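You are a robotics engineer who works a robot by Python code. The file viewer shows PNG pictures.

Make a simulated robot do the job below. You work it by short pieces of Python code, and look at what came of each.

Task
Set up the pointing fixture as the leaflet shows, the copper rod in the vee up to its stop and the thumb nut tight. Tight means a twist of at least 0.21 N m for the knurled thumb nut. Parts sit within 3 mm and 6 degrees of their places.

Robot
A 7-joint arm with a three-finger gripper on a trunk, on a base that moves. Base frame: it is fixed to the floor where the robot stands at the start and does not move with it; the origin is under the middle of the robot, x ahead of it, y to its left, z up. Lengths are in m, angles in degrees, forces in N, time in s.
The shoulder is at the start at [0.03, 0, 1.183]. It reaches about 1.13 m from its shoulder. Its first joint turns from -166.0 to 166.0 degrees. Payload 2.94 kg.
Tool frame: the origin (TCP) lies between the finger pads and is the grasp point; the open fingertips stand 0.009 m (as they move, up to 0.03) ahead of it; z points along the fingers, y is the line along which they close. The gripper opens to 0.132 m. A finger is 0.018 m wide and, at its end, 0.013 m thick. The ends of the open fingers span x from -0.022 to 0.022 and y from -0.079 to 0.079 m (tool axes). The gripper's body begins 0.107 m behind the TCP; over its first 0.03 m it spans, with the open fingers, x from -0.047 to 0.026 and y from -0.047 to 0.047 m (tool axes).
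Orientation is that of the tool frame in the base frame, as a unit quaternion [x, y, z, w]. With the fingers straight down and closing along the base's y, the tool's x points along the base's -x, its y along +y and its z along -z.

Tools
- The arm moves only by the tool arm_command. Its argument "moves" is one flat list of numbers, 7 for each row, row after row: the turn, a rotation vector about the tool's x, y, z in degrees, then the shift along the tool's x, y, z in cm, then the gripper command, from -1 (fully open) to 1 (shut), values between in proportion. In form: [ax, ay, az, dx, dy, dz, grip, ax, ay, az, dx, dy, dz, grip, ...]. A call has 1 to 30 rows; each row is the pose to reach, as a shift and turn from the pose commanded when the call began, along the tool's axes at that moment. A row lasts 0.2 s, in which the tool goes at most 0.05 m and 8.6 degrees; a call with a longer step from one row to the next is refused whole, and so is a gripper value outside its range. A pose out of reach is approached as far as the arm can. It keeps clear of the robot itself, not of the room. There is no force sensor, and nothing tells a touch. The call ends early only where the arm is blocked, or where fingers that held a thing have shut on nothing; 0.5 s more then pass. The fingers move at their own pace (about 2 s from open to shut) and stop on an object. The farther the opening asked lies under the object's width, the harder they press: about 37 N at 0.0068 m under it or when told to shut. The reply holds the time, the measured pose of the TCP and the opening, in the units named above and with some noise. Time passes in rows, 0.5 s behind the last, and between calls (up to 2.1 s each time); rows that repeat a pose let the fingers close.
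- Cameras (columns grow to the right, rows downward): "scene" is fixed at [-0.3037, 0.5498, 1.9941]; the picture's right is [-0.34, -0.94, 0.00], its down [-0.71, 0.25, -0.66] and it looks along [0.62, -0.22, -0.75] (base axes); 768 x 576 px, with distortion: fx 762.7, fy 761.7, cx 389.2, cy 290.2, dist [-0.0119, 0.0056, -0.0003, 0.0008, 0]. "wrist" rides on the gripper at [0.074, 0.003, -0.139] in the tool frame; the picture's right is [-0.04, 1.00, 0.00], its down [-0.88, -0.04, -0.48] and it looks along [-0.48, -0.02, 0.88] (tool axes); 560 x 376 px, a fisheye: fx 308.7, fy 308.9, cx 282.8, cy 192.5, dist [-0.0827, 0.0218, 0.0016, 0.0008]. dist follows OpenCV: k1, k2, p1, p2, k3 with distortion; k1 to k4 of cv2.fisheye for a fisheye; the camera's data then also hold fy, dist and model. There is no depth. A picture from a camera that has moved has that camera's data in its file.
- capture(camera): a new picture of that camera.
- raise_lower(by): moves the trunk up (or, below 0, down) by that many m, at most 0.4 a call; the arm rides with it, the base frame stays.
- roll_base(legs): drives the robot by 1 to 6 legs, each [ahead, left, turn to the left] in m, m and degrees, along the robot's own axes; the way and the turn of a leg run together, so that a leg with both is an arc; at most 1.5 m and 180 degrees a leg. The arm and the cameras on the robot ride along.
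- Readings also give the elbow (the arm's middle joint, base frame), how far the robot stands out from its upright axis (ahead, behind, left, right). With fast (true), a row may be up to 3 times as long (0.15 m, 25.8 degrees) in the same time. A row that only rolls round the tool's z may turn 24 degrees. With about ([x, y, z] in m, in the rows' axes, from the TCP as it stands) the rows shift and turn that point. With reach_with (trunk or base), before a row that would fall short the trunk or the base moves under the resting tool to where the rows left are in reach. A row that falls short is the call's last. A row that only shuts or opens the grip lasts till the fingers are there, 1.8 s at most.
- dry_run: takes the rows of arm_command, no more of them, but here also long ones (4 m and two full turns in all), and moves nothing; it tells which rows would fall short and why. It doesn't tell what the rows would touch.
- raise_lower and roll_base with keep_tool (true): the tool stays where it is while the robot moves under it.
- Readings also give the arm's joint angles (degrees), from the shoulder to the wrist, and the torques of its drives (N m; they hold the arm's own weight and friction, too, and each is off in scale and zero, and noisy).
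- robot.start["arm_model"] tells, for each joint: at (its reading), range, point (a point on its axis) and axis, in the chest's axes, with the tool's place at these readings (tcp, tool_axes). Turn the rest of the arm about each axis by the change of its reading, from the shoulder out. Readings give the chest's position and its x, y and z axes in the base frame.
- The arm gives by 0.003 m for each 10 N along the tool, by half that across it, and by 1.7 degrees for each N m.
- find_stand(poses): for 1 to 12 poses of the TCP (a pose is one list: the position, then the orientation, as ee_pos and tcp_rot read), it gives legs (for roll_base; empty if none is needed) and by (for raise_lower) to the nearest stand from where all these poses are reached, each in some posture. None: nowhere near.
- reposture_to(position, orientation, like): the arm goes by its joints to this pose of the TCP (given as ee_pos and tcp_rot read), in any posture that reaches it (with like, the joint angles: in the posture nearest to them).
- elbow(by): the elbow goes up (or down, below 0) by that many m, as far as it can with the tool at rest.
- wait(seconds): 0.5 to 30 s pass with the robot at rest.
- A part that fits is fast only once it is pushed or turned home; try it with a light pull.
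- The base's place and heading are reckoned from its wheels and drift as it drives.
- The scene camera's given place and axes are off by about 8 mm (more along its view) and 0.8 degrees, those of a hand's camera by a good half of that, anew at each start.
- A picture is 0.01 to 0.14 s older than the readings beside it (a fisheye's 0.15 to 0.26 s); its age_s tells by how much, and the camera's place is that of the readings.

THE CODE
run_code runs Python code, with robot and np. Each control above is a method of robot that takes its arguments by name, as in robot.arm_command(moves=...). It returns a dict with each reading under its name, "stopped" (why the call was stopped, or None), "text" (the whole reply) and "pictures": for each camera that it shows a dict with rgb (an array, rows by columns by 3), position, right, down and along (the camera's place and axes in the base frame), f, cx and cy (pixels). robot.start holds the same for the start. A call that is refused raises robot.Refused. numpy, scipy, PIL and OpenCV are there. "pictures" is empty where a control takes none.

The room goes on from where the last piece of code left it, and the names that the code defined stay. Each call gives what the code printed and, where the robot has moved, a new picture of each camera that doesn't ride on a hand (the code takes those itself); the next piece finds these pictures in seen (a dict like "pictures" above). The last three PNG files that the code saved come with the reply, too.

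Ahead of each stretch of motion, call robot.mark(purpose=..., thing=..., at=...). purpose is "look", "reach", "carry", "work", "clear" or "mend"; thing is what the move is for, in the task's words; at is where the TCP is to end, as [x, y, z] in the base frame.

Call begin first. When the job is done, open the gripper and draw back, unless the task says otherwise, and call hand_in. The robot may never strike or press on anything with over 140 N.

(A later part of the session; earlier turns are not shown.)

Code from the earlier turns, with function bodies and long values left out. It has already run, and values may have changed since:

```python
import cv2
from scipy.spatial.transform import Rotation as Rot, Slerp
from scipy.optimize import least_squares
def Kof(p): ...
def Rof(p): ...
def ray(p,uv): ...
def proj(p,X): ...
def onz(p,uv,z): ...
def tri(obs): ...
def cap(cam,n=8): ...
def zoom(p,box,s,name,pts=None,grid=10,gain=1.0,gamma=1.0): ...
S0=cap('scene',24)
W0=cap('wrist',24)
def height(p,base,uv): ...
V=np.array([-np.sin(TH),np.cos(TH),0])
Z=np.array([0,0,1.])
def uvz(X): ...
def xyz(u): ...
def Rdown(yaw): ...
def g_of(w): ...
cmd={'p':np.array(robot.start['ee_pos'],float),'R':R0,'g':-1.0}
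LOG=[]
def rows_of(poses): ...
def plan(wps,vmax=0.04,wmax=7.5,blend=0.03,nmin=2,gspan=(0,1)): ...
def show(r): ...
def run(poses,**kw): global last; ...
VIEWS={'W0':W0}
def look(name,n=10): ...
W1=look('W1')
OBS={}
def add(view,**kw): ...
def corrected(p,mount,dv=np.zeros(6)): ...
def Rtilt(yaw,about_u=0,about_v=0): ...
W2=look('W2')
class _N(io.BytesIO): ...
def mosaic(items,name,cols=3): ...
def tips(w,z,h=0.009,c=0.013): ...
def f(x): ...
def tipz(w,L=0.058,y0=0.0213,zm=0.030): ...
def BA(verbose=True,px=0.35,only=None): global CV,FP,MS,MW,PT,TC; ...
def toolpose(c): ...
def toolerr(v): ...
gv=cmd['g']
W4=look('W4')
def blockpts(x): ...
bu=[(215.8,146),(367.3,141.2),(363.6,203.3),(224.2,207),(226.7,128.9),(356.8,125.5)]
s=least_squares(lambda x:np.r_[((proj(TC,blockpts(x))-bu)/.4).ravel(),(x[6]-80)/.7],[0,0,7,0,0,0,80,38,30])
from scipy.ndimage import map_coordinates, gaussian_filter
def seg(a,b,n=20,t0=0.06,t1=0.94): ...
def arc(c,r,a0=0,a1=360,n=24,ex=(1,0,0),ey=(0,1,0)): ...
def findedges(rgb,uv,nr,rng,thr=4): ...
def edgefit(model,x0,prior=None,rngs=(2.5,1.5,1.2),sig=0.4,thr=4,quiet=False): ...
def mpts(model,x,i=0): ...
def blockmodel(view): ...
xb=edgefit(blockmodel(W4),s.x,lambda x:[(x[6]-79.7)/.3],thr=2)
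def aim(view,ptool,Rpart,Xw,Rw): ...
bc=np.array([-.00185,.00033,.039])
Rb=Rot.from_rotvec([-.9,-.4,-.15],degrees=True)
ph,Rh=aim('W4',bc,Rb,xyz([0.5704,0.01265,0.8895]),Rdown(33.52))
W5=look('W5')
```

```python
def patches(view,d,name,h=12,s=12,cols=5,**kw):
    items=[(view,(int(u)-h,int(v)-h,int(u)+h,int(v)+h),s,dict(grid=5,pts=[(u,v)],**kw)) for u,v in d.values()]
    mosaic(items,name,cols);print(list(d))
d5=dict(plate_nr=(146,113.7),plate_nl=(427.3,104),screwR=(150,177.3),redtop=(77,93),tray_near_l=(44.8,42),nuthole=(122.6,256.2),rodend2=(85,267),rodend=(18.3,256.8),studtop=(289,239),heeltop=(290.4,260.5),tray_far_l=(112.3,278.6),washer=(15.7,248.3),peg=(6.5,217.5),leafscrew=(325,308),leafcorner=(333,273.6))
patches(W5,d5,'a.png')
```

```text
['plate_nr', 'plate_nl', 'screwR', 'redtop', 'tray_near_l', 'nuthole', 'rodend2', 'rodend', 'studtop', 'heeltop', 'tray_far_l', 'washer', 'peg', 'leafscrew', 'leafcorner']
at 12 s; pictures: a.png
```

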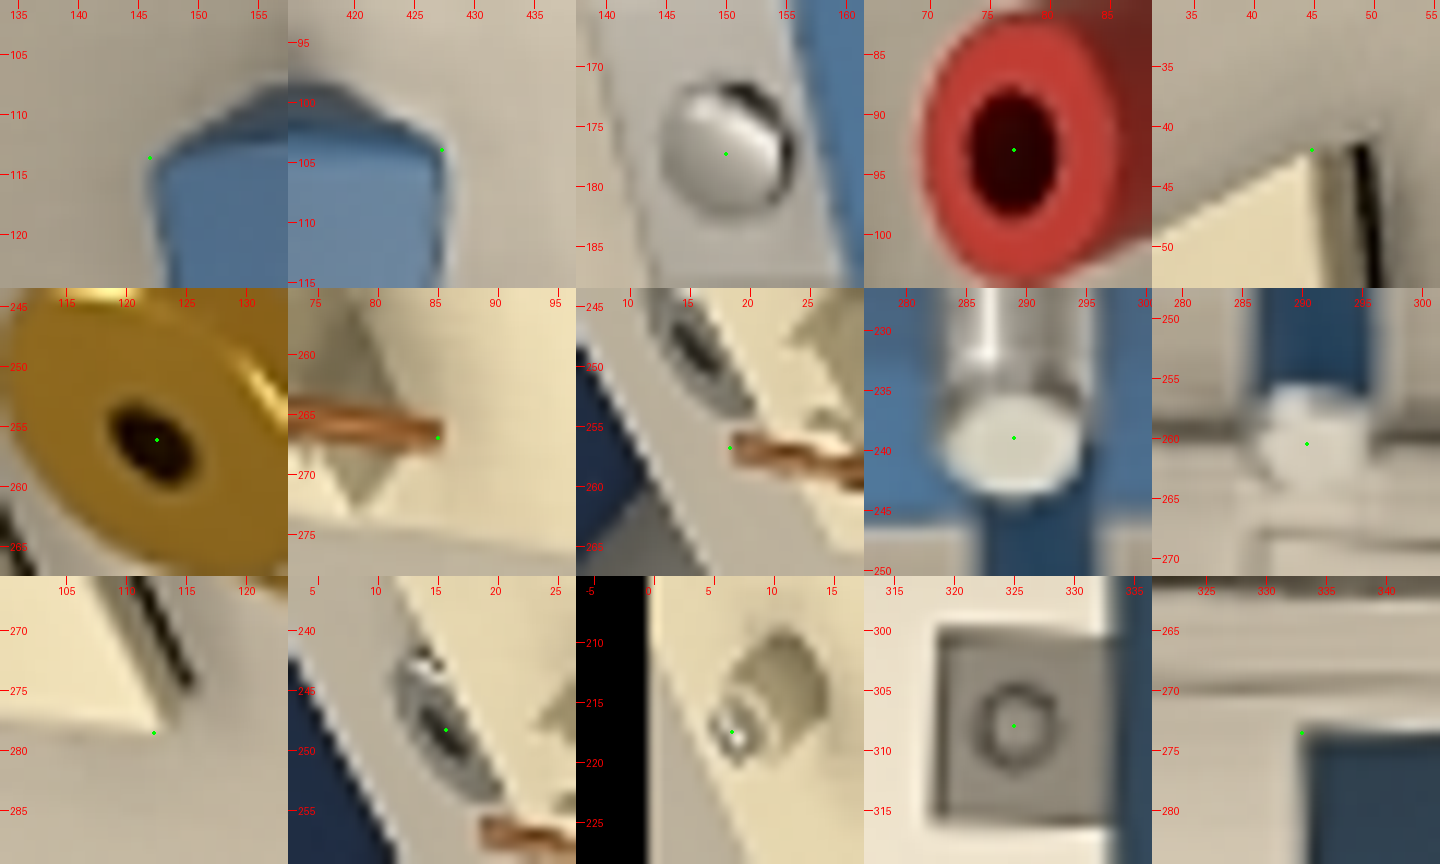

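```python
d5.update(plate_nl=(427.7,104),plate_nr=(145.8,113.8),nuthole=(122.3,256.5),redtop=(76.9,93.2),rodend2=(85.2,266.8),washer=(15.4,248.4),peg=(6.7,217.8),studtop=(288.9,239.3),heeltop=(290.9,260.6),screwR=(149.8,177.5))
add('W5',**d5);add('S0',studtop=(341.2,339),heeltop=(328,337),tray_far_l=(362.3,270.3))
add('W4',leafscrew=(351.8,244.4),leafcorner=(356.2,217.7))
BA(only=['dowRtop','dowLtop','stoptop','studtop','heeltop','plate_nr','plate_nl','plate_fr','screwR','leafscrew','leafcorner'])
toolerr('W4');toolerr('W5')
def blockmodel(view):
    def m(x):
        P=blockpts(x)
        return [(TC,view['rgb'],np.r_[seg(P[0],P[1],30),seg(P[4],P[5],30),seg(P[3],P[2],30),seg(P[0],P[4],8,.2,.85),seg(P[1],P[5],8,.2,.85),seg(P[0],P[3],14),seg(P[1],P[2],14)])]
    return m
xb5=edgefit(blockmodel(W5),xb,lambda x:[(x[6]-79.7)/.3],thr=2)
bc5=(xb5[:3]+Rot.from_rotvec(xb5[3:6],degrees=True).apply([0,0,xb5[8]]))*.001
p5,R5=toolpose(CV['W5'])
print(bc5,'bottom',uvz(p5+R5.apply(bc5)),uvz(p5+R5.apply(bc)),'target',uvz((PT['dowRtop']+PT['dowLtop'])/2))
print(uvz((R5*Rot.from_rotvec(xb5[3:6],degrees=True)*Rdown(33.52).inv()).as_rotvec(degrees=True)))
```

```text
rms px 0.1882215742931938 MW [-3.9902  3.9557  1.2857] [-0.3792 -0.5321 -0.2033] sd [0.3551 0.5216 0.5559] [0.1595 0.1056 0.043 ] 
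MS [-3.9349  2.2086 -8.5426] [0.0325 0.4173 0.2203] FP [0.0591 0.0209 0.0299] 0.00019363268449499864
W0 [-0.8  0.6  0.5] [ 0.14 -0.    0.  ]
W1 [ 1.3  0.6 -1.2] [-0.04 -0.15 -0.01]
W2 [ 1.1 -0.4  0.5] [-0.    0.02 -0.06]
W3 [-1.   0.1 -0.4] [0.06 0.12 0.01]
W4 [ 0.5 -1.   0. ] [-0.1  -0.13  0.03]
W5 [-1.   0.   0.4] [-0.02  0.05  0.02]
plate_nr [ 0.5377 -0.0873  0.8726] [0.6 0.6 1. ] {'S0': (0.3, -0.4), 'W0': (0.0, -0.1), 'W1': (-0.2, -0.2), 'W2': (0.2, 0.1), 'W4': (-0.1, 0.1), 'W5': (0.3, 0.0)}
plate_fr [ 0.6535 -0.0874  0.8733] [0.7 0.9 1. ] {'S0': (-0.3, 0.0), 'W0': (0.0, 0.4), 'W1': (-0.2, -0.4), 'W2': (0.1, -0.3), 'W3': (0.1, 0.3)}
dowRtop [ 0.5705 -0.0141  0.8841] [0.7 0.7 1.1] {'W1': (0.0, 0.1), 'S0': (0.0, 0.2), 'W0': (0.1, -0.1), 'W4': (-0.1, 0.0)}
screwR [ 0.5918 -0.1003  0.864 ] [0.7 0.6 1. ] {'W1': (0.3, 0.2), 'S0': (-0.1, -0.1), 'W0': (-0.2, 0.7), 'W2': (-0.1, -0.2), 'W4': (0.0, -0.1), 'W5': (0.1, -0.2)}
plate_nl [0.5393 0.1118 0.8721] [0.7 0.9 1.3] {'W4': (0.1, 0.0), 'S0': (-0.1, -0.0), 'W5': (-0.1, -0.0)}
dowLtop [0.5712 0.0381 0.8837] [0.7 0.8 1.5] {'W4': (-0.0, -0.1), 'S0': (-0.2, -0.1)}
stoptop [0.5716 0.0926 0.8889] [0.7 0.9 1.3] {'W4': (-0.0, -0.0), 'S0': (-0.0, -0.0)}
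studtop [0.6045 0.0117 0.9299] [1.1 0.9 1.6] {'W5': (-0.0, 0.0), 'S0': (0.0, 0.1)}
heeltop [0.636  0.0116 0.9124] [1.1 0.9 1.5] {'W5': (0.0, -0.0), 'S0': (-0.0, -0.1)}
leafscrew [0.7061 0.0387 0.8981] [1.5 1.5 2. ] {'W5': (0.1, 0.1), 'W4': (-0.2, -0.1)}
leafcorner [0.691  0.0474 0.8701] [1.5 1.6 2.4] {'W5': (0.1, 0.1), 'W4': (-0.1, -0.1)}
W4 true-cmd mm [-0.33 -1.02 -0.37] deg [-0.17  0.4  -0.15]
W5 true-cmd mm [-1.58  2.16  0.48] deg [-0.04  0.41  0.01]
fit [-1.58 -0.51  8.44 -1.87 -0.28 -0.3  79.7  37.87 29.98] sd [0.3  0.12 0.61 0.47 0.42 0.2  0.3  0.23 0.74] n 130 med px 0.2
[-0.0017  0.0005  0.0384] bottom [0.5694 0.0156 0.8905] [0.5695 0.0154 0.8899] target [0.5709 0.012  0.8839]
[1.0777 0.0815 0.2758]
at 12 s; pictures: none, as the robot has not moved
```

```python
p=cap('wrist',10);print(p['position'],W5['position'],p['age_s'],W5['age_s'])
for b in [(70,130,60,180),(260,330,270,400)]:
    print(cv2.phaseCorrelate(p['rgb'][b[0]:b[1],b[2]:b[3],1].copy(),W5['rgb'][b[0]:b[1],b[2]:b[3],1].copy(),cv2.createHanningWindow((b[3]-b[2],b[1]-b[0]),cv2.CV_64F)))
AM=robot.start['arm_model']
def fk(r):
    q=np.array(r['joint angles'])-AM['at'];p=np.array(AM['tcp']);R=Rot.from_matrix(np.array(AM['tool_axes']).T)
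    for i in range(6,-1,-1):
        a=np.array(AM['axis'][i]);Q=Rot.from_rotvec(a/np.linalg.norm(a)*q[i],degrees=True);p=Q.apply(p-AM['point'][i])+AM['point'][i];R=Q*R
    C=Rot.from_matrix(np.array(r['chest axes']).T)
    return C.apply(p)+r['chest position'],C*R
for c,r in LOG:
    print(np.round(uvz(fk(r)[0]-c['p'])*1000,1),np.round(uvz(r['ee_pos']-c['p'])*1000,1),r['chest position'],r['chest axes'][2],r['robot x, y, heading'])
```

```text
[0.3994 0.2943 1.0679] [0.3994 0.2943 1.0679] 0.231 0.231
((-0.001957072570284879, 0.006755187514137617), 0.9963203072252782)
((0.5156480444649247, 0.006002950165949983), 1.0010098716367615)
[-3.5  3.8  3.6] [-0.6  1.8  1.7] [0.006, 0.0013, 1.1806] [0.0053, 0.0008, 1.0] [-0.0031, -0.0019, -0.1]
[-2.7  3.4  3.9] [0.5 0.9 2.1] [0.0071, 0.0009, 1.1814] [0.0058, 0.0007, 1.0] [-0.0031, -0.0019, -0.1]
[-3.1  2.   4.7] [-0.9  0.1  1.6] [0.0075, 0.0008, 1.1814] [0.0062, 0.0006, 1.0] [-0.0031, -0.0019, -0.1]
[-2.1  2.1  3.7] [-1.2  0.1  0.3] [0.0061, 0.0051, 1.182] [0.0044, 0.0036, 1.0] [-0.0031, -0.0019, -0.1]
[-2.4  2.7  3. ] [-1.8 -0.3 -0.2] [0.0063, 0.0056, 1.182] [0.0046, 0.004, 1.0] [-0.0031, -0.0019, -0.1]
at 12 s; pictures: none, as the robot has not moved
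```

```python
def rest(t=0.5):
    global last
    r=robot.wait(seconds=t);last=r;LOG.append((dict(cmd),{k:v for k,v in r.items() if k!='pictures'}));show(r);return r
rest()
W6=look('W6')
def track(a,b,d,win=15,guess=None):
    g=lambda p:cv2.cvtColor(np.clip(p['rgb']*140/p['rgb'][:320].mean(),0,255).astype(np.uint8),cv2.COLOR_RGB2GRAY)
    P=np.float32(list(d.values())).reshape(-1,1,2)
    Q,st,e=cv2.calcOpticalFlowPyrLK(g(a),g(b),P,None,winSize=(win,win),maxLevel=2,criteria=(3,50,0.001))
    return {k:tuple(q) for k,q in zip(d,Q.reshape(-1,2).astype(float))}
d6=track(W5,W6,d5)
for k in d5: print(k,np.round(np.array(d6[k])-d5[k],2))
print(W6['position'],W5['position'])
```

```text
t 12.7 stopped None uvz [0.5676 0.0132 0.9283] err mm [-1.9 -0.3 -0.1] rot err [-0.02  0.27  0.12] w 0.0802
   q [-37.6, 16.9, 32.5, 94.6, -1.3, 35.9, 5.1] tau [0.25, -28.68, -24.04, -10.22, -0.01, 0.14, 0.09] chest z 1.182
plate_nr [-1.38 -0.39]
plate_nl [ 0.72 -0.6 ]
screwR [-1.22  0.08]
redtop [-1.84 -0.36]
tray_near_l [-1.68 -0.53]
nuthole [-1.09  0.25]
rodend2 [-0.94  0.11]
rodend [-0.73  0.26]
studtop [-0.36  0.9 ]
heeltop [-0.5  0.5]
tray_far_l [-0.81  0.56]
washer [-0.84  0.05]
peg [-1.01  0.16]
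leafscrew [-0.07  0.47]
leafcorner [-0.24  0.4 ]
[0.3993 0.2943 1.0681] [0.3994 0.2943 1.0679]
at 13 s; pictures: scene
```

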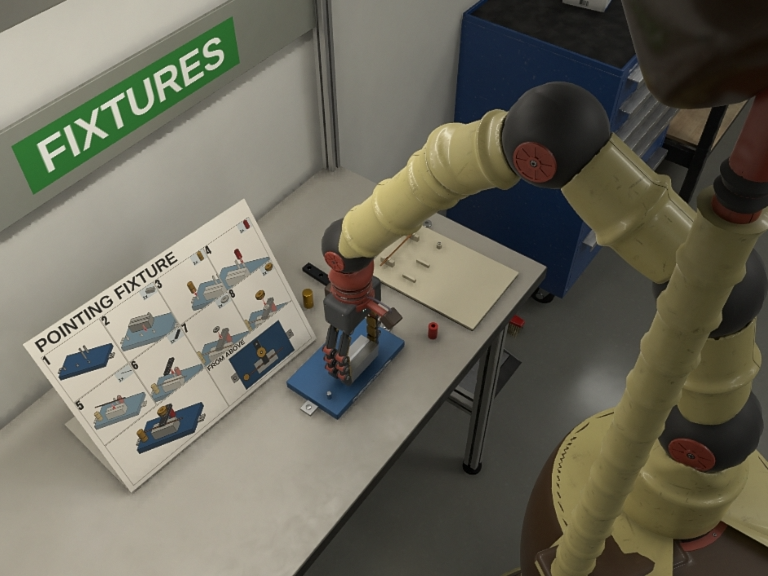

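```python
for k in OBS: OBS[k].pop('W5',None)
add('W6',**d6)
un=lambda v:np.array(v)/np.linalg.norm(v)
W1['position']=W1['position']-0.0028*un(W1['cmd']['p']-W0['cmd']['p'])
W2['position']=W2['position']-0.0025*un(W2['cmd']['p']-W1['cmd']['p'])
W4['position']=W4['position']-0.0026*V
BA(only=['dowRtop','dowLtop','stoptop','studtop','heeltop','plate_nr','plate_nl','plate_fr','screwR','v1','v2','v3','v4'])
for v in ['W0','W1','W2','W3','W4','W6']: toolerr(v)
p5,R5=toolpose(CV['W6'])
print(bc5,'bottom',uvz(p5+R5.apply(bc5)),uvz(p5+R5.apply(bc)),'target',uvz((PT['dowRtop']+PT['dowLtop'])/2))
print(uvz((R5*Rot.from_rotvec(xb5[3:6],degrees=True)*Rdown(33.52).inv()).as_rotvec(degrees=True)))
print(np.linalg.norm(PT['v2']-PT['v3']),np.linalg.norm(PT['v1']-PT['v4']),np.linalg.norm(PT['plate_nr']-PT['plate_nl']))
```

```text
rms px 0.18966826880666687 MW [-3.9249  3.7507  1.2925] [-0.4479 -0.5517 -0.1974] sd [0.3615 0.5239 0.5556] [0.1605 0.1075 0.0431] 
MS [-2.6266  1.0686 -5.9652] [0.038  0.4142 0.233 ] FP [0.0593 0.0209 0.0299] 0.00017088462845092384
W0 [-0.7  0.5  0.6] [ 0.16 -0.01 -0.01]
W1 [ 2.7  1.6 -1.3] [-0.02 -0.19 -0.03]
W2 [ 0.9 -0.5 -0.5] [-0.06  0.02 -0.09]
W3 [-1.1 -0.3  0.3] [0.1  0.11 0.04]
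W4 [-0.5 -0.3  1. ] [-0.09 -0.08  0.04]
W6 [-0.2 -0.6 -0.2] [-0.02  0.03 -0.  ]
plate_nr [ 0.5371 -0.0884  0.8742] [0.6 0.6 1. ] {'S0': (0.3, -0.4), 'W0': (0.1, -0.2), 'W1': (-0.2, -0.2), 'W2': (0.1, 0.1), 'W4': (-0.0, 0.1), 'W6': (0.2, 0.0)}
plate_fr [ 0.6527 -0.0885  0.8749] [0.7 0.9 1. ] {'S0': (-0.3, 0.0), 'W0': (0.0, 0.3), 'W1': (-0.2, -0.4), 'W2': (0.0, -0.2), 'W3': (0.2, 0.2)}
v2 [ 0.5589 -0.4318  0.89  ] [0.8 0.6 1.5] {'W1': (0.4, 0.1), 'S0': (-0.0, -0.2), 'W0': (-0.4, 0.0), 'W2': (-0.1, -0.1)}
v1 [ 0.5962 -0.4329  0.8905] [1.  0.6 1.5] {'W1': (-0.1, -0.2), 'S0': (0.1, -0.1), 'W0': (-0.1, -0.2), 'W2': (0.1, 0.2)}
v3 [ 0.5619 -0.353   0.8995] [0.7 0.6 1.3] {'W1': (-0.3, 0.0), 'S0': (-0.0, 0.1), 'W2': (0.2, 0.0)}
v4 [ 0.6    -0.354   0.8986] [0.8 0.7 1.3] {'W1': (0.6, 0.0), 'S0': (0.1, -0.1), 'W2': (-0.3, -0.0)}
dowRtop [ 0.5699 -0.0155  0.8857] [0.6 0.7 1.1] {'W1': (0.0, 0.1), 'S0': (0.0, 0.2), 'W0': (0.1, -0.1), 'W4': (-0.1, -0.0)}
screwR [ 0.5912 -0.1014  0.8657] [0.7 0.6 1. ] {'W1': (0.2, 0.3), 'S0': (-0.1, -0.1), 'W0': (-0.1, 0.7), 'W2': (-0.1, -0.1), 'W4': (0.1, -0.1), 'W6': (0.0, -0.2)}
plate_nl [0.5388 0.1102 0.8738] [0.7 0.9 1.3] {'W4': (0.2, 0.0), 'S0': (-0.1, -0.0), 'W6': (-0.2, -0.0)}
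dowLtop [0.5706 0.0366 0.8852] [0.7 0.8 1.5] {'W4': (-0.0, -0.1), 'S0': (-0.2, -0.1)}
stoptop [0.571  0.091  0.8904] [0.7 0.9 1.4] {'W4': (-0.0, -0.0), 'S0': (-0.0, -0.0)}
studtop [0.6036 0.0106 0.9319] [1.1 0.9 1.6] {'S0': (0.0, 0.1), 'W6': (-0.0, 0.0)}
heeltop [0.6351 0.0103 0.914 ] [1.1 0.9 1.5] {'S0': (-0.0, -0.0), 'W6': (0.0, -0.0)}
W0 true-cmd mm [-0.26  1.95 -0.65] deg [0.11 0.01 0.02]
W1 true-cmd mm [-1.54  2.18  0.34] deg [-0.11 -0.11 -0.13]
W2 true-cmd mm [-1.03  0.98  1.14] deg [-0.02  0.02  0.09]
W3 true-cmd mm [-1.32  0.56  1.58] deg [0.12 0.17 0.14]
W4 true-cmd mm [-0.86 -2.44  0.55] deg [-0.13  0.43 -0.14]
W6 true-cmd mm [-1.32  1.17  0.07] deg [-0.05  0.4   0.01]
[-0.0017  0.0005  0.0384] bottom [0.5697 0.0146 0.8901] [0.5698 0.0144 0.8895] target [0.5702 0.0106 0.8854]
[1.0617 0.075  0.2687]
0.07944342911073117 0.07944869257097621 0.1986217388611674
at 13 s; pictures: none, as the robot has not moved
```

```python
W1['position']=W1['position']+0.0028*un(W1['cmd']['p']-W0['cmd']['p'])
bc=np.array([-.0017,.0004,.0385]);Rb=Rot.from_rotvec([-1.4,-.4,-.25],degrees=True)
ph,Rh=aim('W6',bc,Rb,xyz([0.5702,0.0106,0.8875]),Rdown(33.5))
def go(wps,settle=1,**kw):
    ps=plan(wps,**kw);return run(ps+[ps[-1]]*settle)
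go([(ph,Rh,gv)],vmax=0.01)
W7=look('W7');d7=track(W6,W7,d6)
def pnp(name,d):
    v=VIEWS[name];ks=[k for k in d if k in PT];X=np.array([PT[k] for k in ks]);uv=np.array([d[k] for k in ks])
    sc=np.r_[[.0015]*3,[np.radians(.12)]*3]
    s=least_squares(lambda x:np.r_[x,((proj(corrected(v,MW,x*sc),X)-uv)/.3).ravel()],np.zeros(6),loss='soft_l1')
    CV[name]=corrected(v,MW,s.x*sc);print('pnp dv',np.round(s.x[:3]*1.5,2),np.round(s.x[3:]*.12,2),'res',dict(zip(ks,np.round(np.linalg.norm(s.fun[6:].reshape(-1,2),axis=1)*.3,1).tolist())));toolerr(name);return toolpose(CV[name])
p,R=pnp('W7',d7)
print('bottom',uvz(p+R.apply(bc)),uvz((R*Rb*Rdown(33.5).inv()).as_rotvec(degrees=True)))
zoom(W7,(130,80,450,290),5,'a.png',pts=proj(CV['W7'],list(PT.values())))
```

```text
t 13.5 stopped None uvz [0.569  0.0117 0.926 ] err mm [-1.1  1.7  0.1] rot err [0.15 0.   0.23] w 0.0802
   q [-37.5, 16.9, 32.6, 94.7, -2.0, 35.5, 5.6] tau [-0.48, -28.74, -23.75, -10.39, -0.01, 0.08, 0.1] chest z 1.182
pnp dv [ 0.14  1.63 -0.56] [-0.    0.02  0.01] res {'plate_nr': 0.4, 'plate_nl': 0.3, 'screwR': 0.2, 'redtop': 0.1, 'tray_near_l': 0.4, 'nuthole': 0.1, 'rodend2': 0.4, 'rodend': 0.2, 'studtop': 0.0, 'heeltop': 0.3, 'tray_far_l': 0.3, 'washer': 0.3, 'peg': 0.5, 'leafscrew': 0.3, 'leafcorner': 0.2}
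W7 true-cmd mm [-2.    2.06  0.23] deg [0.11 0.22 0.23]
bottom [0.5696 0.0116 0.8877] [ 0.1682 -0.1854  0.2276]
at 14 s; pictures: scene, a.png
```

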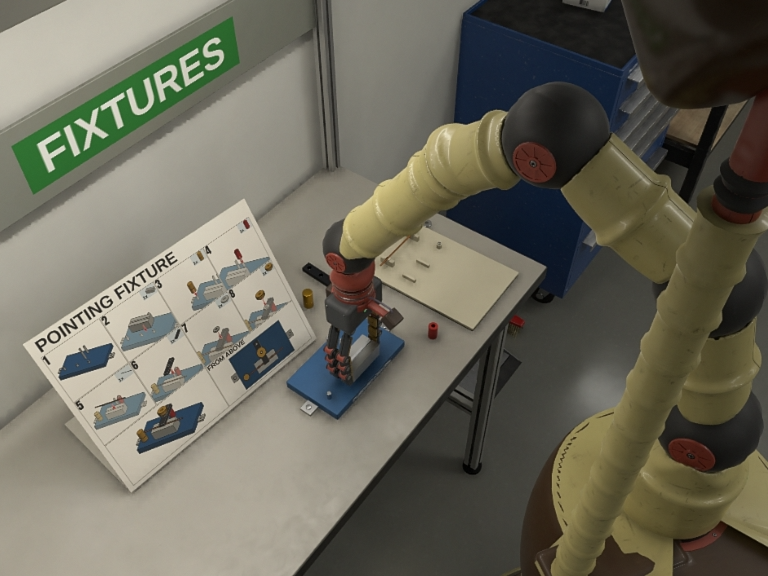

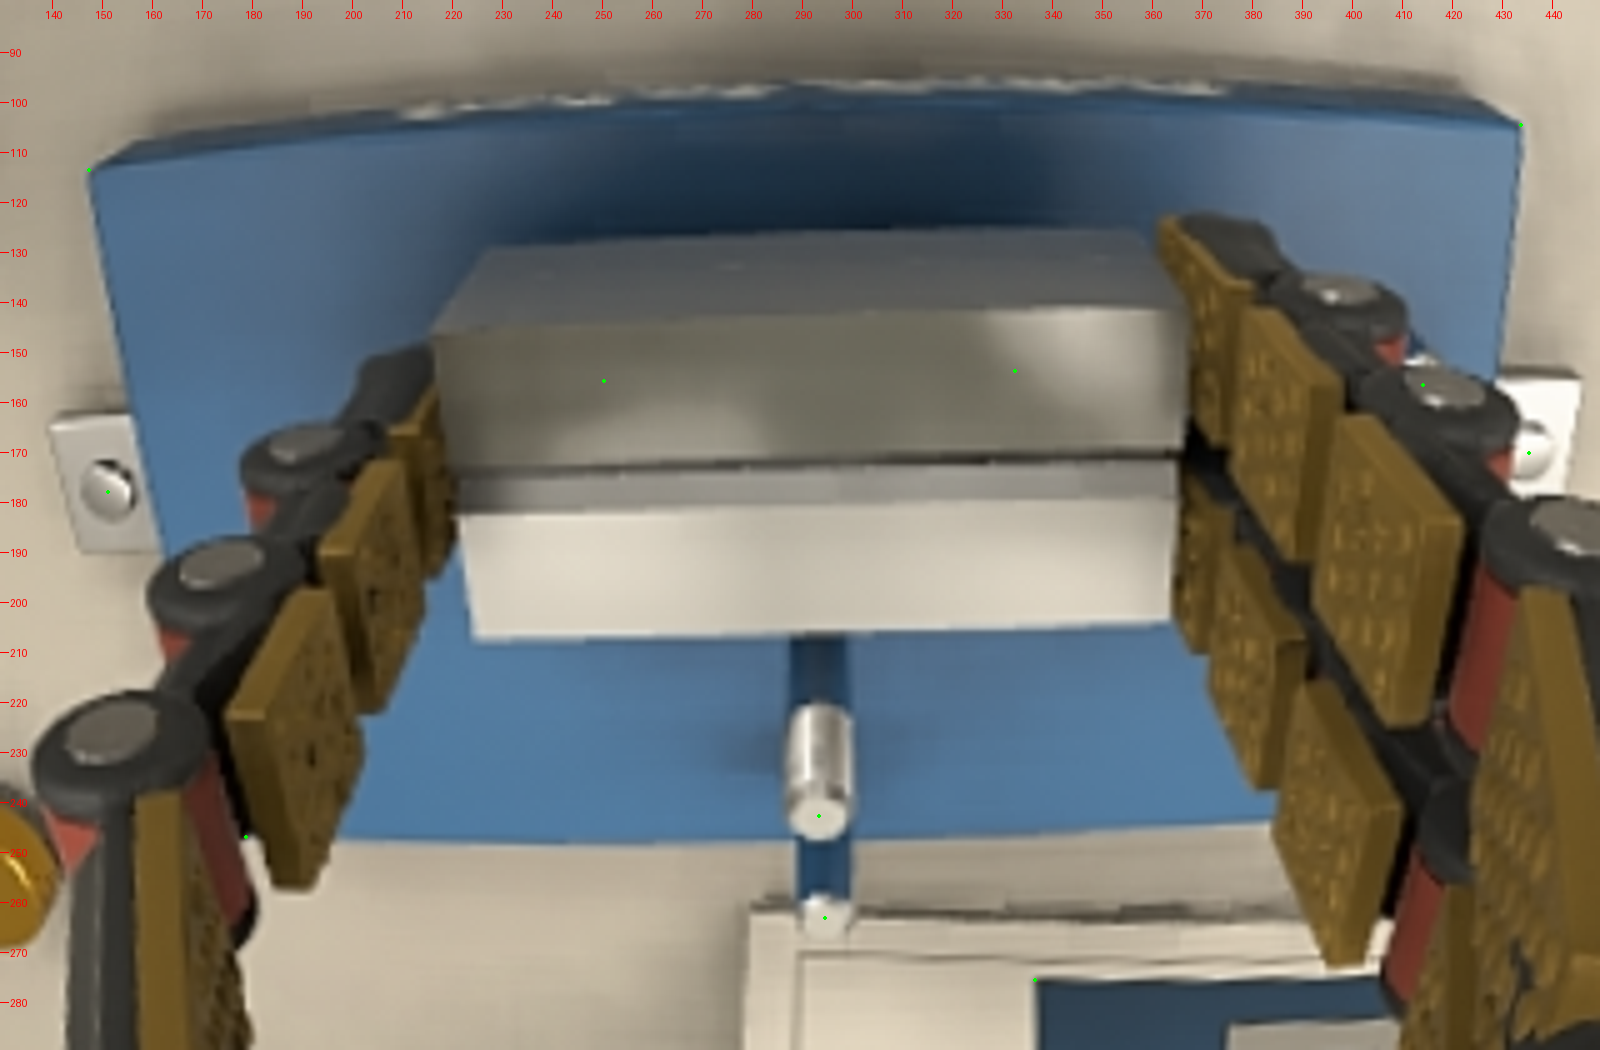

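```python
p0=cmd['p']+xyz([.0005,-.001,0])
run([(p0+Z*dz,cmd['R'],gv) for dz in [-.0005,-.0015,-.003,-.005,-.007,-.008]])
W8=look('W8');d8=track(W7,W8,{k:d7[k] for k in d7 if k not in('peg','washer')})
p,R=pnp('W8',d8)
print('bottom',uvz(p+R.apply(bc)),uvz((R*Rb*Rdown(33.5).inv()).as_rotvec(degrees=True)))
edgefit(blockmodel(W8),xb5,lambda x:[(x[6]-79.7)/.3],thr=2)
zoom(W8,(130,80,450,290),5,'a.png',pts=proj(CV['W8'],list(PT.values())))
```

```text
t 15.0 stopped None uvz [0.569  0.0113 0.9257] err mm [-1.6  2.3  7.8] rot err [-0.01  0.29  0.11] w 0.0802
   q [-37.5, 17.9, 32.5, 93.8, -2.2, 36.1, 5.8] tau [1.63, -22.14, -18.96, -10.54, -0.58, -2.1, 0.05] chest z 1.1818
pnp dv [0.81 0.05 0.58] [ 0.   -0.14  0.02] res {'plate_nr': 0.4, 'plate_nl': 0.2, 'screwR': 0.2, 'redtop': 0.0, 'tray_near_l': 0.4, 'nuthole': 0.2, 'rodend2': 0.4, 'rodend': 0.2, 'studtop': 0.0, 'heeltop': 0.1, 'tray_far_l': 0.5, 'leafscrew': 0.3, 'leafcorner': 0.1}
W8 true-cmd mm [-1.41  1.92  6.92] deg [-0.13  0.42  0.15]
bottom [0.5706 0.0103 0.8863] [-0.0728  0.0192  0.1424]
fit [-1.57 -0.45  8.43 -1.66 -0.31 -0.27 79.7  37.8  30.1 ] sd [0.3  0.11 0.6  0.41 0.36 0.17 0.3  0.22 0.65] n 133 med px 0.2
at 15 s; pictures: scene, a.png
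```

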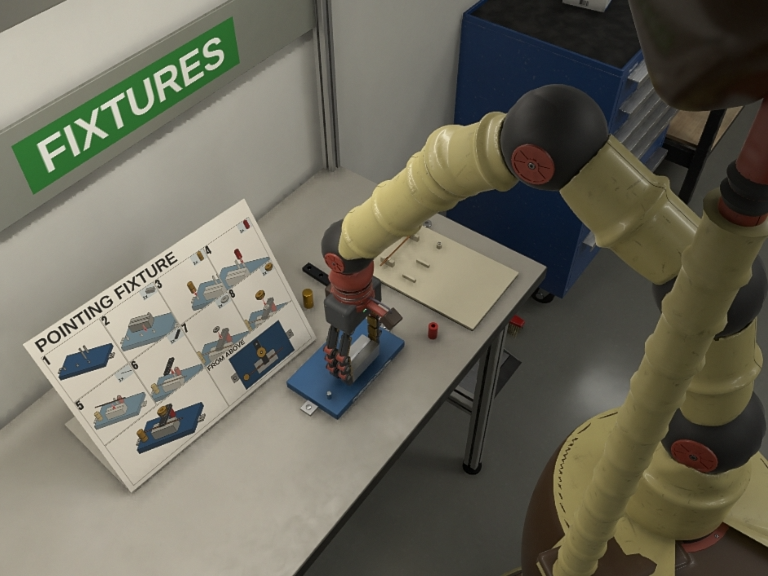

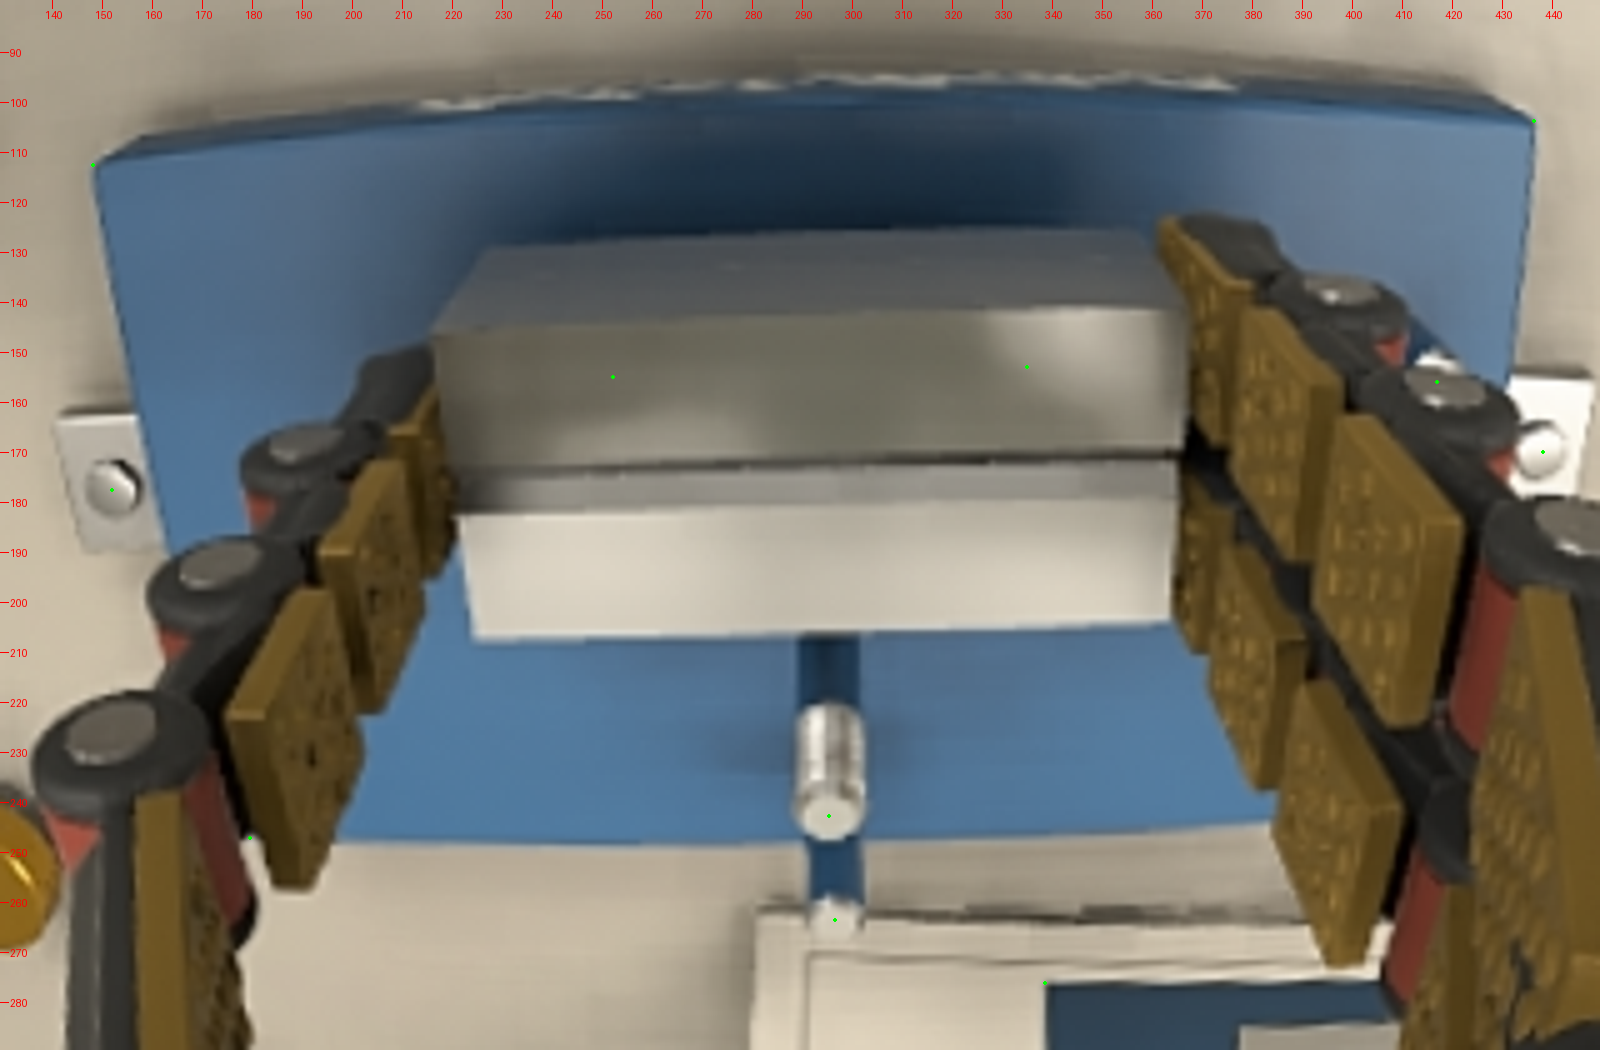

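```python
c=CV['W4']
def circ(c,X,r): return proj(c,arc(X,r,n=16)[:,:3])
mosaic([(W4,(int(u)-12,int(v)-14,int(u)+12,int(v)+10),20,dict(grid=5,pts=np.r_[circ(c,PT[k],.004),circ(c,PT[k]*[1,1,0]+Z*.874,.004)])) for k in ['dowRtop','dowLtop','stoptop'] for u,v in [OBS[k]['W4']]]+
       [(S0,(int(u)-8,int(v)-6,int(u)+8,int(v)+10),30,dict(grid=5,pts=np.r_[circ(CV['S0'],PT[k],.004),circ(CV['S0'],PT[k]*[1,1,0]+Z*.874,.004)])) for k in ['dowRtop','dowLtop'] for u,v in [OBS[k]['S0']]]+
       [(W1,(540,117,556,133),30,dict(grid=5,pts=np.r_[circ(CV['W1'],PT['dowRtop'],.004),circ(CV['W1'],PT['dowRtop']*[1,1,0]+Z*.874,.004)]))],'a.png')
def jac(r,pt):
    q=np.array(r['joint angles'])-AM['at'];P=np.array(AM['point'],float);A=np.array(AM['axis'],float);A/=np.linalg.norm(A,axis=1)[:,None]
    for i in range(7):
        Q=Rot.from_rotvec(A[i]*q[i],degrees=True)
        if i<6: P[i+1:]=Q.apply(P[i+1:]-P[i])+P[i];A[i+1:]=Q.apply(A[i+1:])
    C=Rot.from_matrix(np.array(r['chest axes']).T);P=C.apply(P)+r['chest position'];A=C.apply(A)
    return np.c_[np.cross(A,pt-P),A]
def wrench(r,r0,pt):
    J=jac(r,pt);dt=np.array(r['joint torques'])-r0['joint torques'];w=1/np.array([.6,.6,.4,.3,.1,.1,.05])
    x=np.linalg.lstsq(np.r_[J*w[:,None],np.c_[np.zeros((3,3)),np.eye(3)/.3]],np.r_[-dt*w,0,0,0],rcond=None)[0]
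    print('F uvz',np.round(uvz(x[:3]),1),'M',np.round(uvz(x[3:]),2));return x
wrench(LOG[-1][1],LOG[-2][1],p+R.apply(bc))
```

```text
F uvz [-7.8  3.2 16.9] M [-0.1  -0.07 -0.04]
at 15 s; pictures: a.png
```

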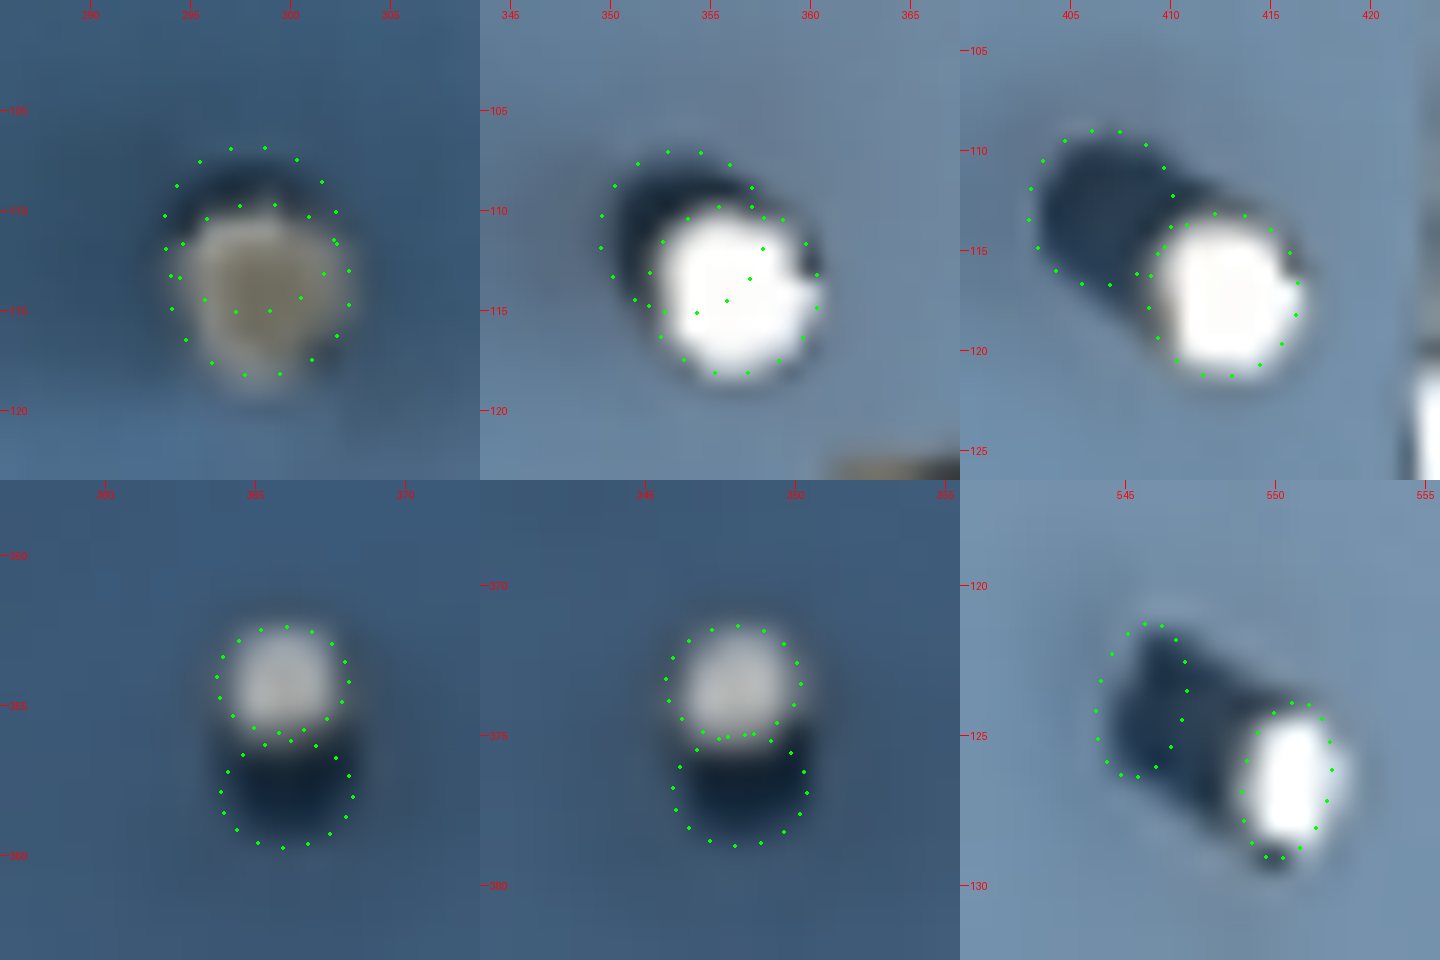

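```python
robot.mark(purpose='work',thing='vee block',at=(p0-Z*0.012).tolist())
run([(p0+xyz(np.array(d)*.001),cmd['R'],gv) for d in [(-.2,0,-4.5),(-.5,.1,-3.5),(-.9,.2,-3.5),(-1.3,.2,-3.5),(-1.7,.2,-3.5),(-1.7,.2,-3.5)]])
def follow(name,prev,dprev):
    v=look(name);d=track(VIEWS[prev],v,dprev);p,R=pnp(name,d);return v,d,p,R
W9,d9,p,R=follow('W9','W8',d8)
print('bottom',uvz(p+R.apply(bc)),uvz((R*Rb*Rdown(33.5).inv()).as_rotvec(degrees=True)))
wrench(LOG[-1][1],W7['r'],p+R.apply(bc));
```

```text
t 16.4 stopped None uvz [0.5662 0.0091 0.9231] err mm [-2.7 -0.1  0.7] rot err [0.4  0.04 0.23] w 0.0802
   q [-37.3, 17.1, 32.9, 94.7, -1.7, 35.0, 5.2] tau [1.3, -28.82, -22.66, -9.14, -0.47, 0.48, 0.15] chest z 1.1813
pnp dv [-0.41  1.55  3.16] [-0.09 -0.09  0.06] res {'plate_nr': 0.4, 'plate_nl': 0.3, 'screwR': 0.3, 'redtop': 0.1, 'tray_near_l': 0.4, 'nuthole': 0.1, 'rodend2': 0.4, 'rodend': 0.2, 'studtop': 0.1, 'heeltop': 0.4, 'tray_far_l': 0.4, 'leafscrew': 0.1, 'leafcorner': 0.1}
W9 true-cmd mm [-0.12  1.75  2.25] deg [0.08 0.05 0.31]
bottom [0.5704 0.0105 0.8862] [ 0.1331 -0.3521  0.3068]
F uvz [1.8 3.2 0.2] M [-0.05  0.21  0.03]
at 16 s; pictures: scene
```

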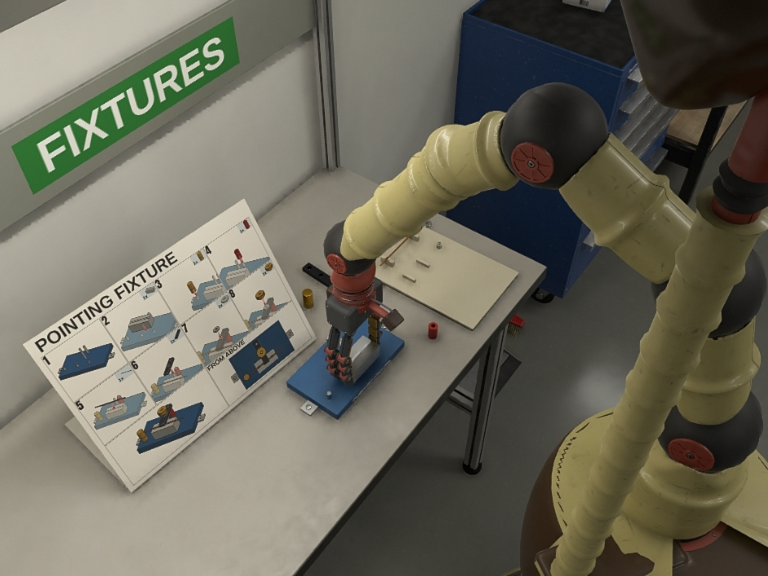

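```python
run([(p0+xyz(np.array(d)*.001),cmd['R'],gv) for d in [(-2.1,.7,-3.2),(-2.3,1.3,-3.2),(-2.3,1.9,-3.2),(-2.3,2.4,-3.2),(-2.3,2.4,-3.2)]])
W10,d10,p,R=follow('W10','W9',d9)
print('bottom',uvz(p+R.apply(bc)),uvz((R*Rb*Rdown(33.5).inv()).as_rotvec(degrees=True)))
wrench(LOG[-1][1],W7['r'],p+R.apply(bc));
```

```text
t 17.5 stopped None uvz [0.5685 0.012  0.9239] err mm [0.2 0.6 1.2] rot err [-0.03 -0.18  0.37] w 0.0802
   q [-37.6, 17.0, 32.9, 94.8, -2.2, 34.9, 5.9] tau [-1.51, -28.06, -22.15, -9.47, 0.12, 0.96, 0.11] chest z 1.1814
pnp dv [ 0.39 -0.81  0.55] [-0.08  0.01 -0.01] res {'plate_nr': 0.3, 'plate_nl': 0.3, 'screwR': 0.3, 'redtop': 0.1, 'tray_near_l': 0.4, 'nuthole': 0.3, 'rodend2': 0.5, 'rodend': 0.5, 'studtop': 0.1, 'heeltop': 0.5, 'tray_far_l': 0.3, 'leafscrew': 0.2, 'leafcorner': 0.1}
W10 true-cmd mm [-0.31  0.31  0.42] deg [0.03 0.01 0.22]
bottom [0.5697 0.0112 0.8847] [ 0.0804 -0.3946  0.2155]
F uvz [ 1.9 -1.2 -0.2] M [ 0.17 -0.26  0.01]
at 18 s; pictures: scene
```

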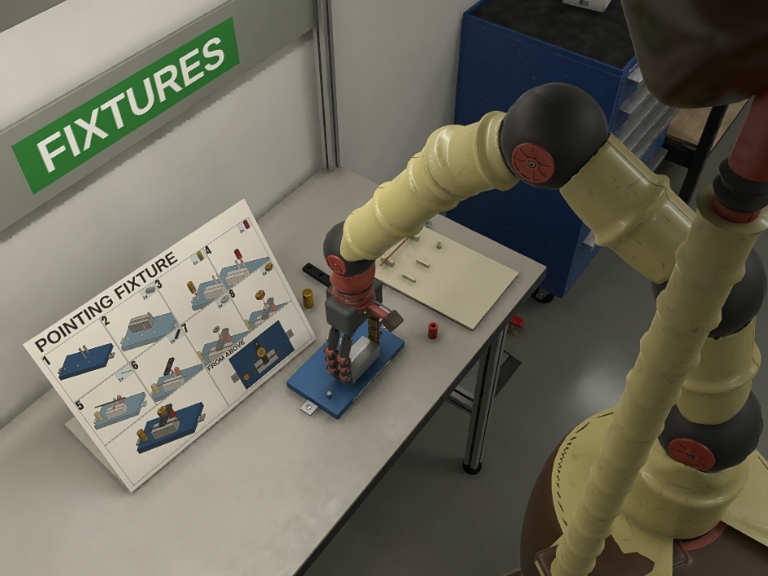

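```python
run([(p0+xyz(np.array(d)*.001),cmd['R'],gv) for d in [(-2.1,2.2,-4.5),(-1.9,2,-6.5),(-1.7,1.8,-9),(-1.6,1.7,-11.5),(-1.7,1.7,-13.5),(-1.9,1.7,-15),(-1.9,1.7,-15.3)]])
W11,d11,p,R=follow('W11','W10',{k:d10[k] for k in d10 if k!='rodend'})
print('bottom',uvz(p+R.apply(bc)),uvz((R*Rb*Rdown(33.5).inv()).as_rotvec(degrees=True)))
wrench(LOG[-1][1],W7['r'],p+R.apply(bc));
edgefit(blockmodel(W11),xb5,lambda x:[(x[6]-79.7)/.3],thr=2)
zoom(W11,(0,0,560,376),3,'a.png',grid=20,pts=proj(CV['W11'],list(PT.values())))
```

```text
t 19.1 stopped None uvz [0.567  0.0105 0.9147] err mm [-1.7 -0.2  4.1] rot err [ 0.04 -0.33  0.12] w 0.0802
   q [-37.7, 17.9, 33.3, 94.3, -2.4, 34.1, 6.2] tau [-1.16, -23.9, -19.57, -8.1, 0.42, -0.31, -0.24] chest z 1.1823
pnp dv [ 0.36 -1.07  0.15] [-0.04 -0.    0.07] res {'plate_nr': 0.2, 'plate_nl': 0.2, 'screwR': 0.4, 'redtop': 0.3, 'tray_near_l': 0.3, 'nuthole': 0.4, 'rodend2': 0.4, 'studtop': 0.2, 'heeltop': 0.7, 'tray_far_l': 0.4, 'leafscrew': 243.7, 'leafcorner': 0.2}
W11 true-cmd mm [-0.62  1.21  3.96] deg [-0.07 -0.09  0.26]
bottom [0.5698 0.0113 0.8761] [-0.0161 -0.4918  0.2488]
F uvz [-0.6 -2.2 10.1] M [-0.36  0.11 -0.31]
fit [-1.49 -0.46  8.39 -1.63 -0.69 -0.23 79.7  37.69 30.41] sd [0.3  0.12 0.6  0.47 0.44 0.19 0.3  0.23 0.83] n 130 med px 0.2
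at 19 s; pictures: scene, a.png
```

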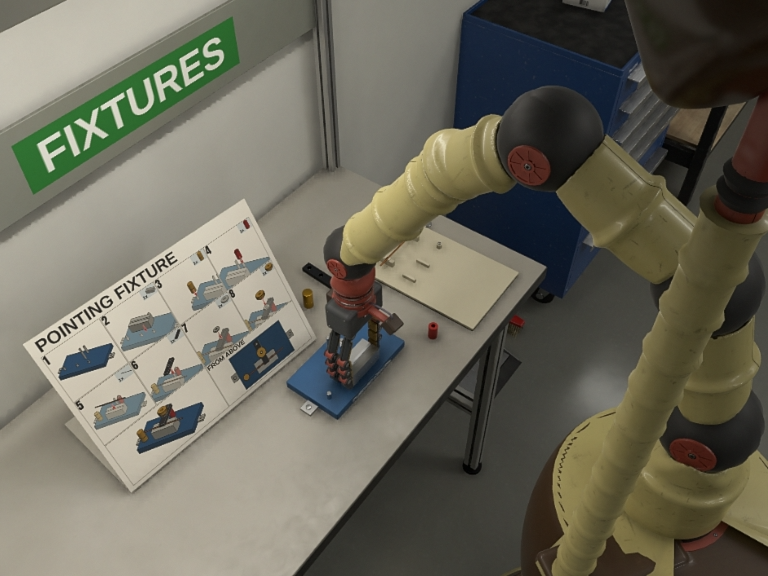

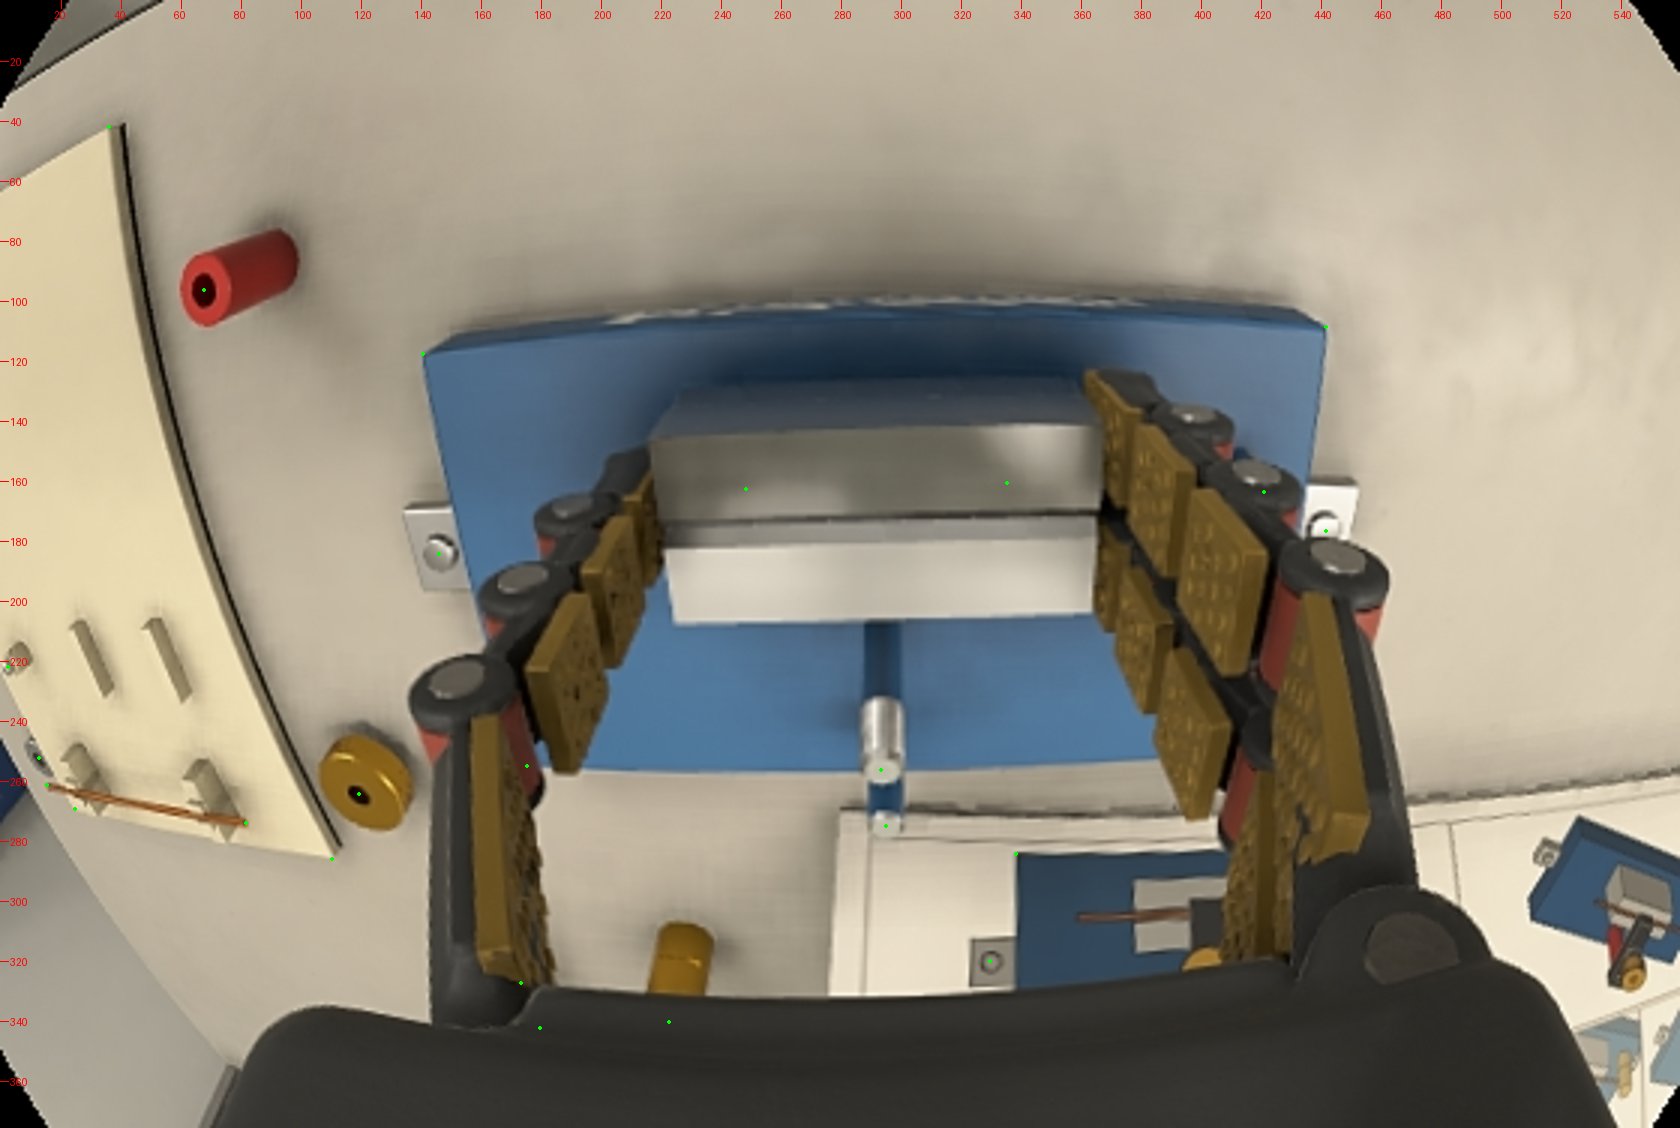

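```python
d11['leafscrew']=tuple(proj(CV['W11'],PT['leafscrew']))
run([(p0+xyz(np.array(d)*.001),cmd['R'],gv) for d in [(-2.3,1.5,-17.5),(-2.8,1.4,-20.5),(-3.1,1.4,-22.5)]])
W12,d12,p,R=follow('W12','W11',d11)
print('bottom',uvz(p+R.apply(bc)),uvz((R*Rb*Rdown(33.5).inv()).as_rotvec(degrees=True)))
wrench(LOG[-1][1],W7['r'],p+R.apply(bc));
edgefit(blockmodel(W12),xb5,lambda x:[(x[6]-79.7)/.3],thr=2)
Sx=cap('scene',16)
zoom(Sx,(310,310,410,410),12,'a.png',gain=1.3)
```

```text
t 20.0 stopped None uvz [0.5674 0.0105 0.9146] err mm [-0.1  0.1 11.2] rot err [ 0.3  -0.28  0.23] w 0.0802
   q [-37.5, 18.2, 33.2, 94.0, -2.0, 34.2, 5.7] tau [-1.09, -16.21, -12.77, -4.7, 0.06, -0.87, 0.05] chest z 1.1818
pnp dv [-0.07  1.    0.47] [-0.09 -0.02 -0.06] res {'plate_nr': 0.2, 'plate_nl': 0.2, 'screwR': 0.3, 'redtop': 0.2, 'tray_near_l': 0.3, 'nuthole': 0.3, 'rodend2': 0.5, 'studtop': 0.0, 'heeltop': 0.7, 'tray_far_l': 0.4, 'leafscrew': 0.3, 'leafcorner': 0.0}
W12 true-cmd mm [ 1.18  1.39 11.13] deg [ 0.08 -0.08  0.23]
bottom [0.5704 0.0113 0.8761] [ 0.1358 -0.4813  0.223 ]
F uvz [-2.3 -0.7 26.2] M [ 0.08  0.33 -0.05]
fit [-1.45 -0.43  8.27 -1.7  -0.44 -0.3  79.7  37.79 29.77] sd [0.3  0.13 0.6  0.53 0.45 0.22 0.3  0.23 0.83] n 129 med px 0.2
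at 20 s; pictures: scene, a.png
```

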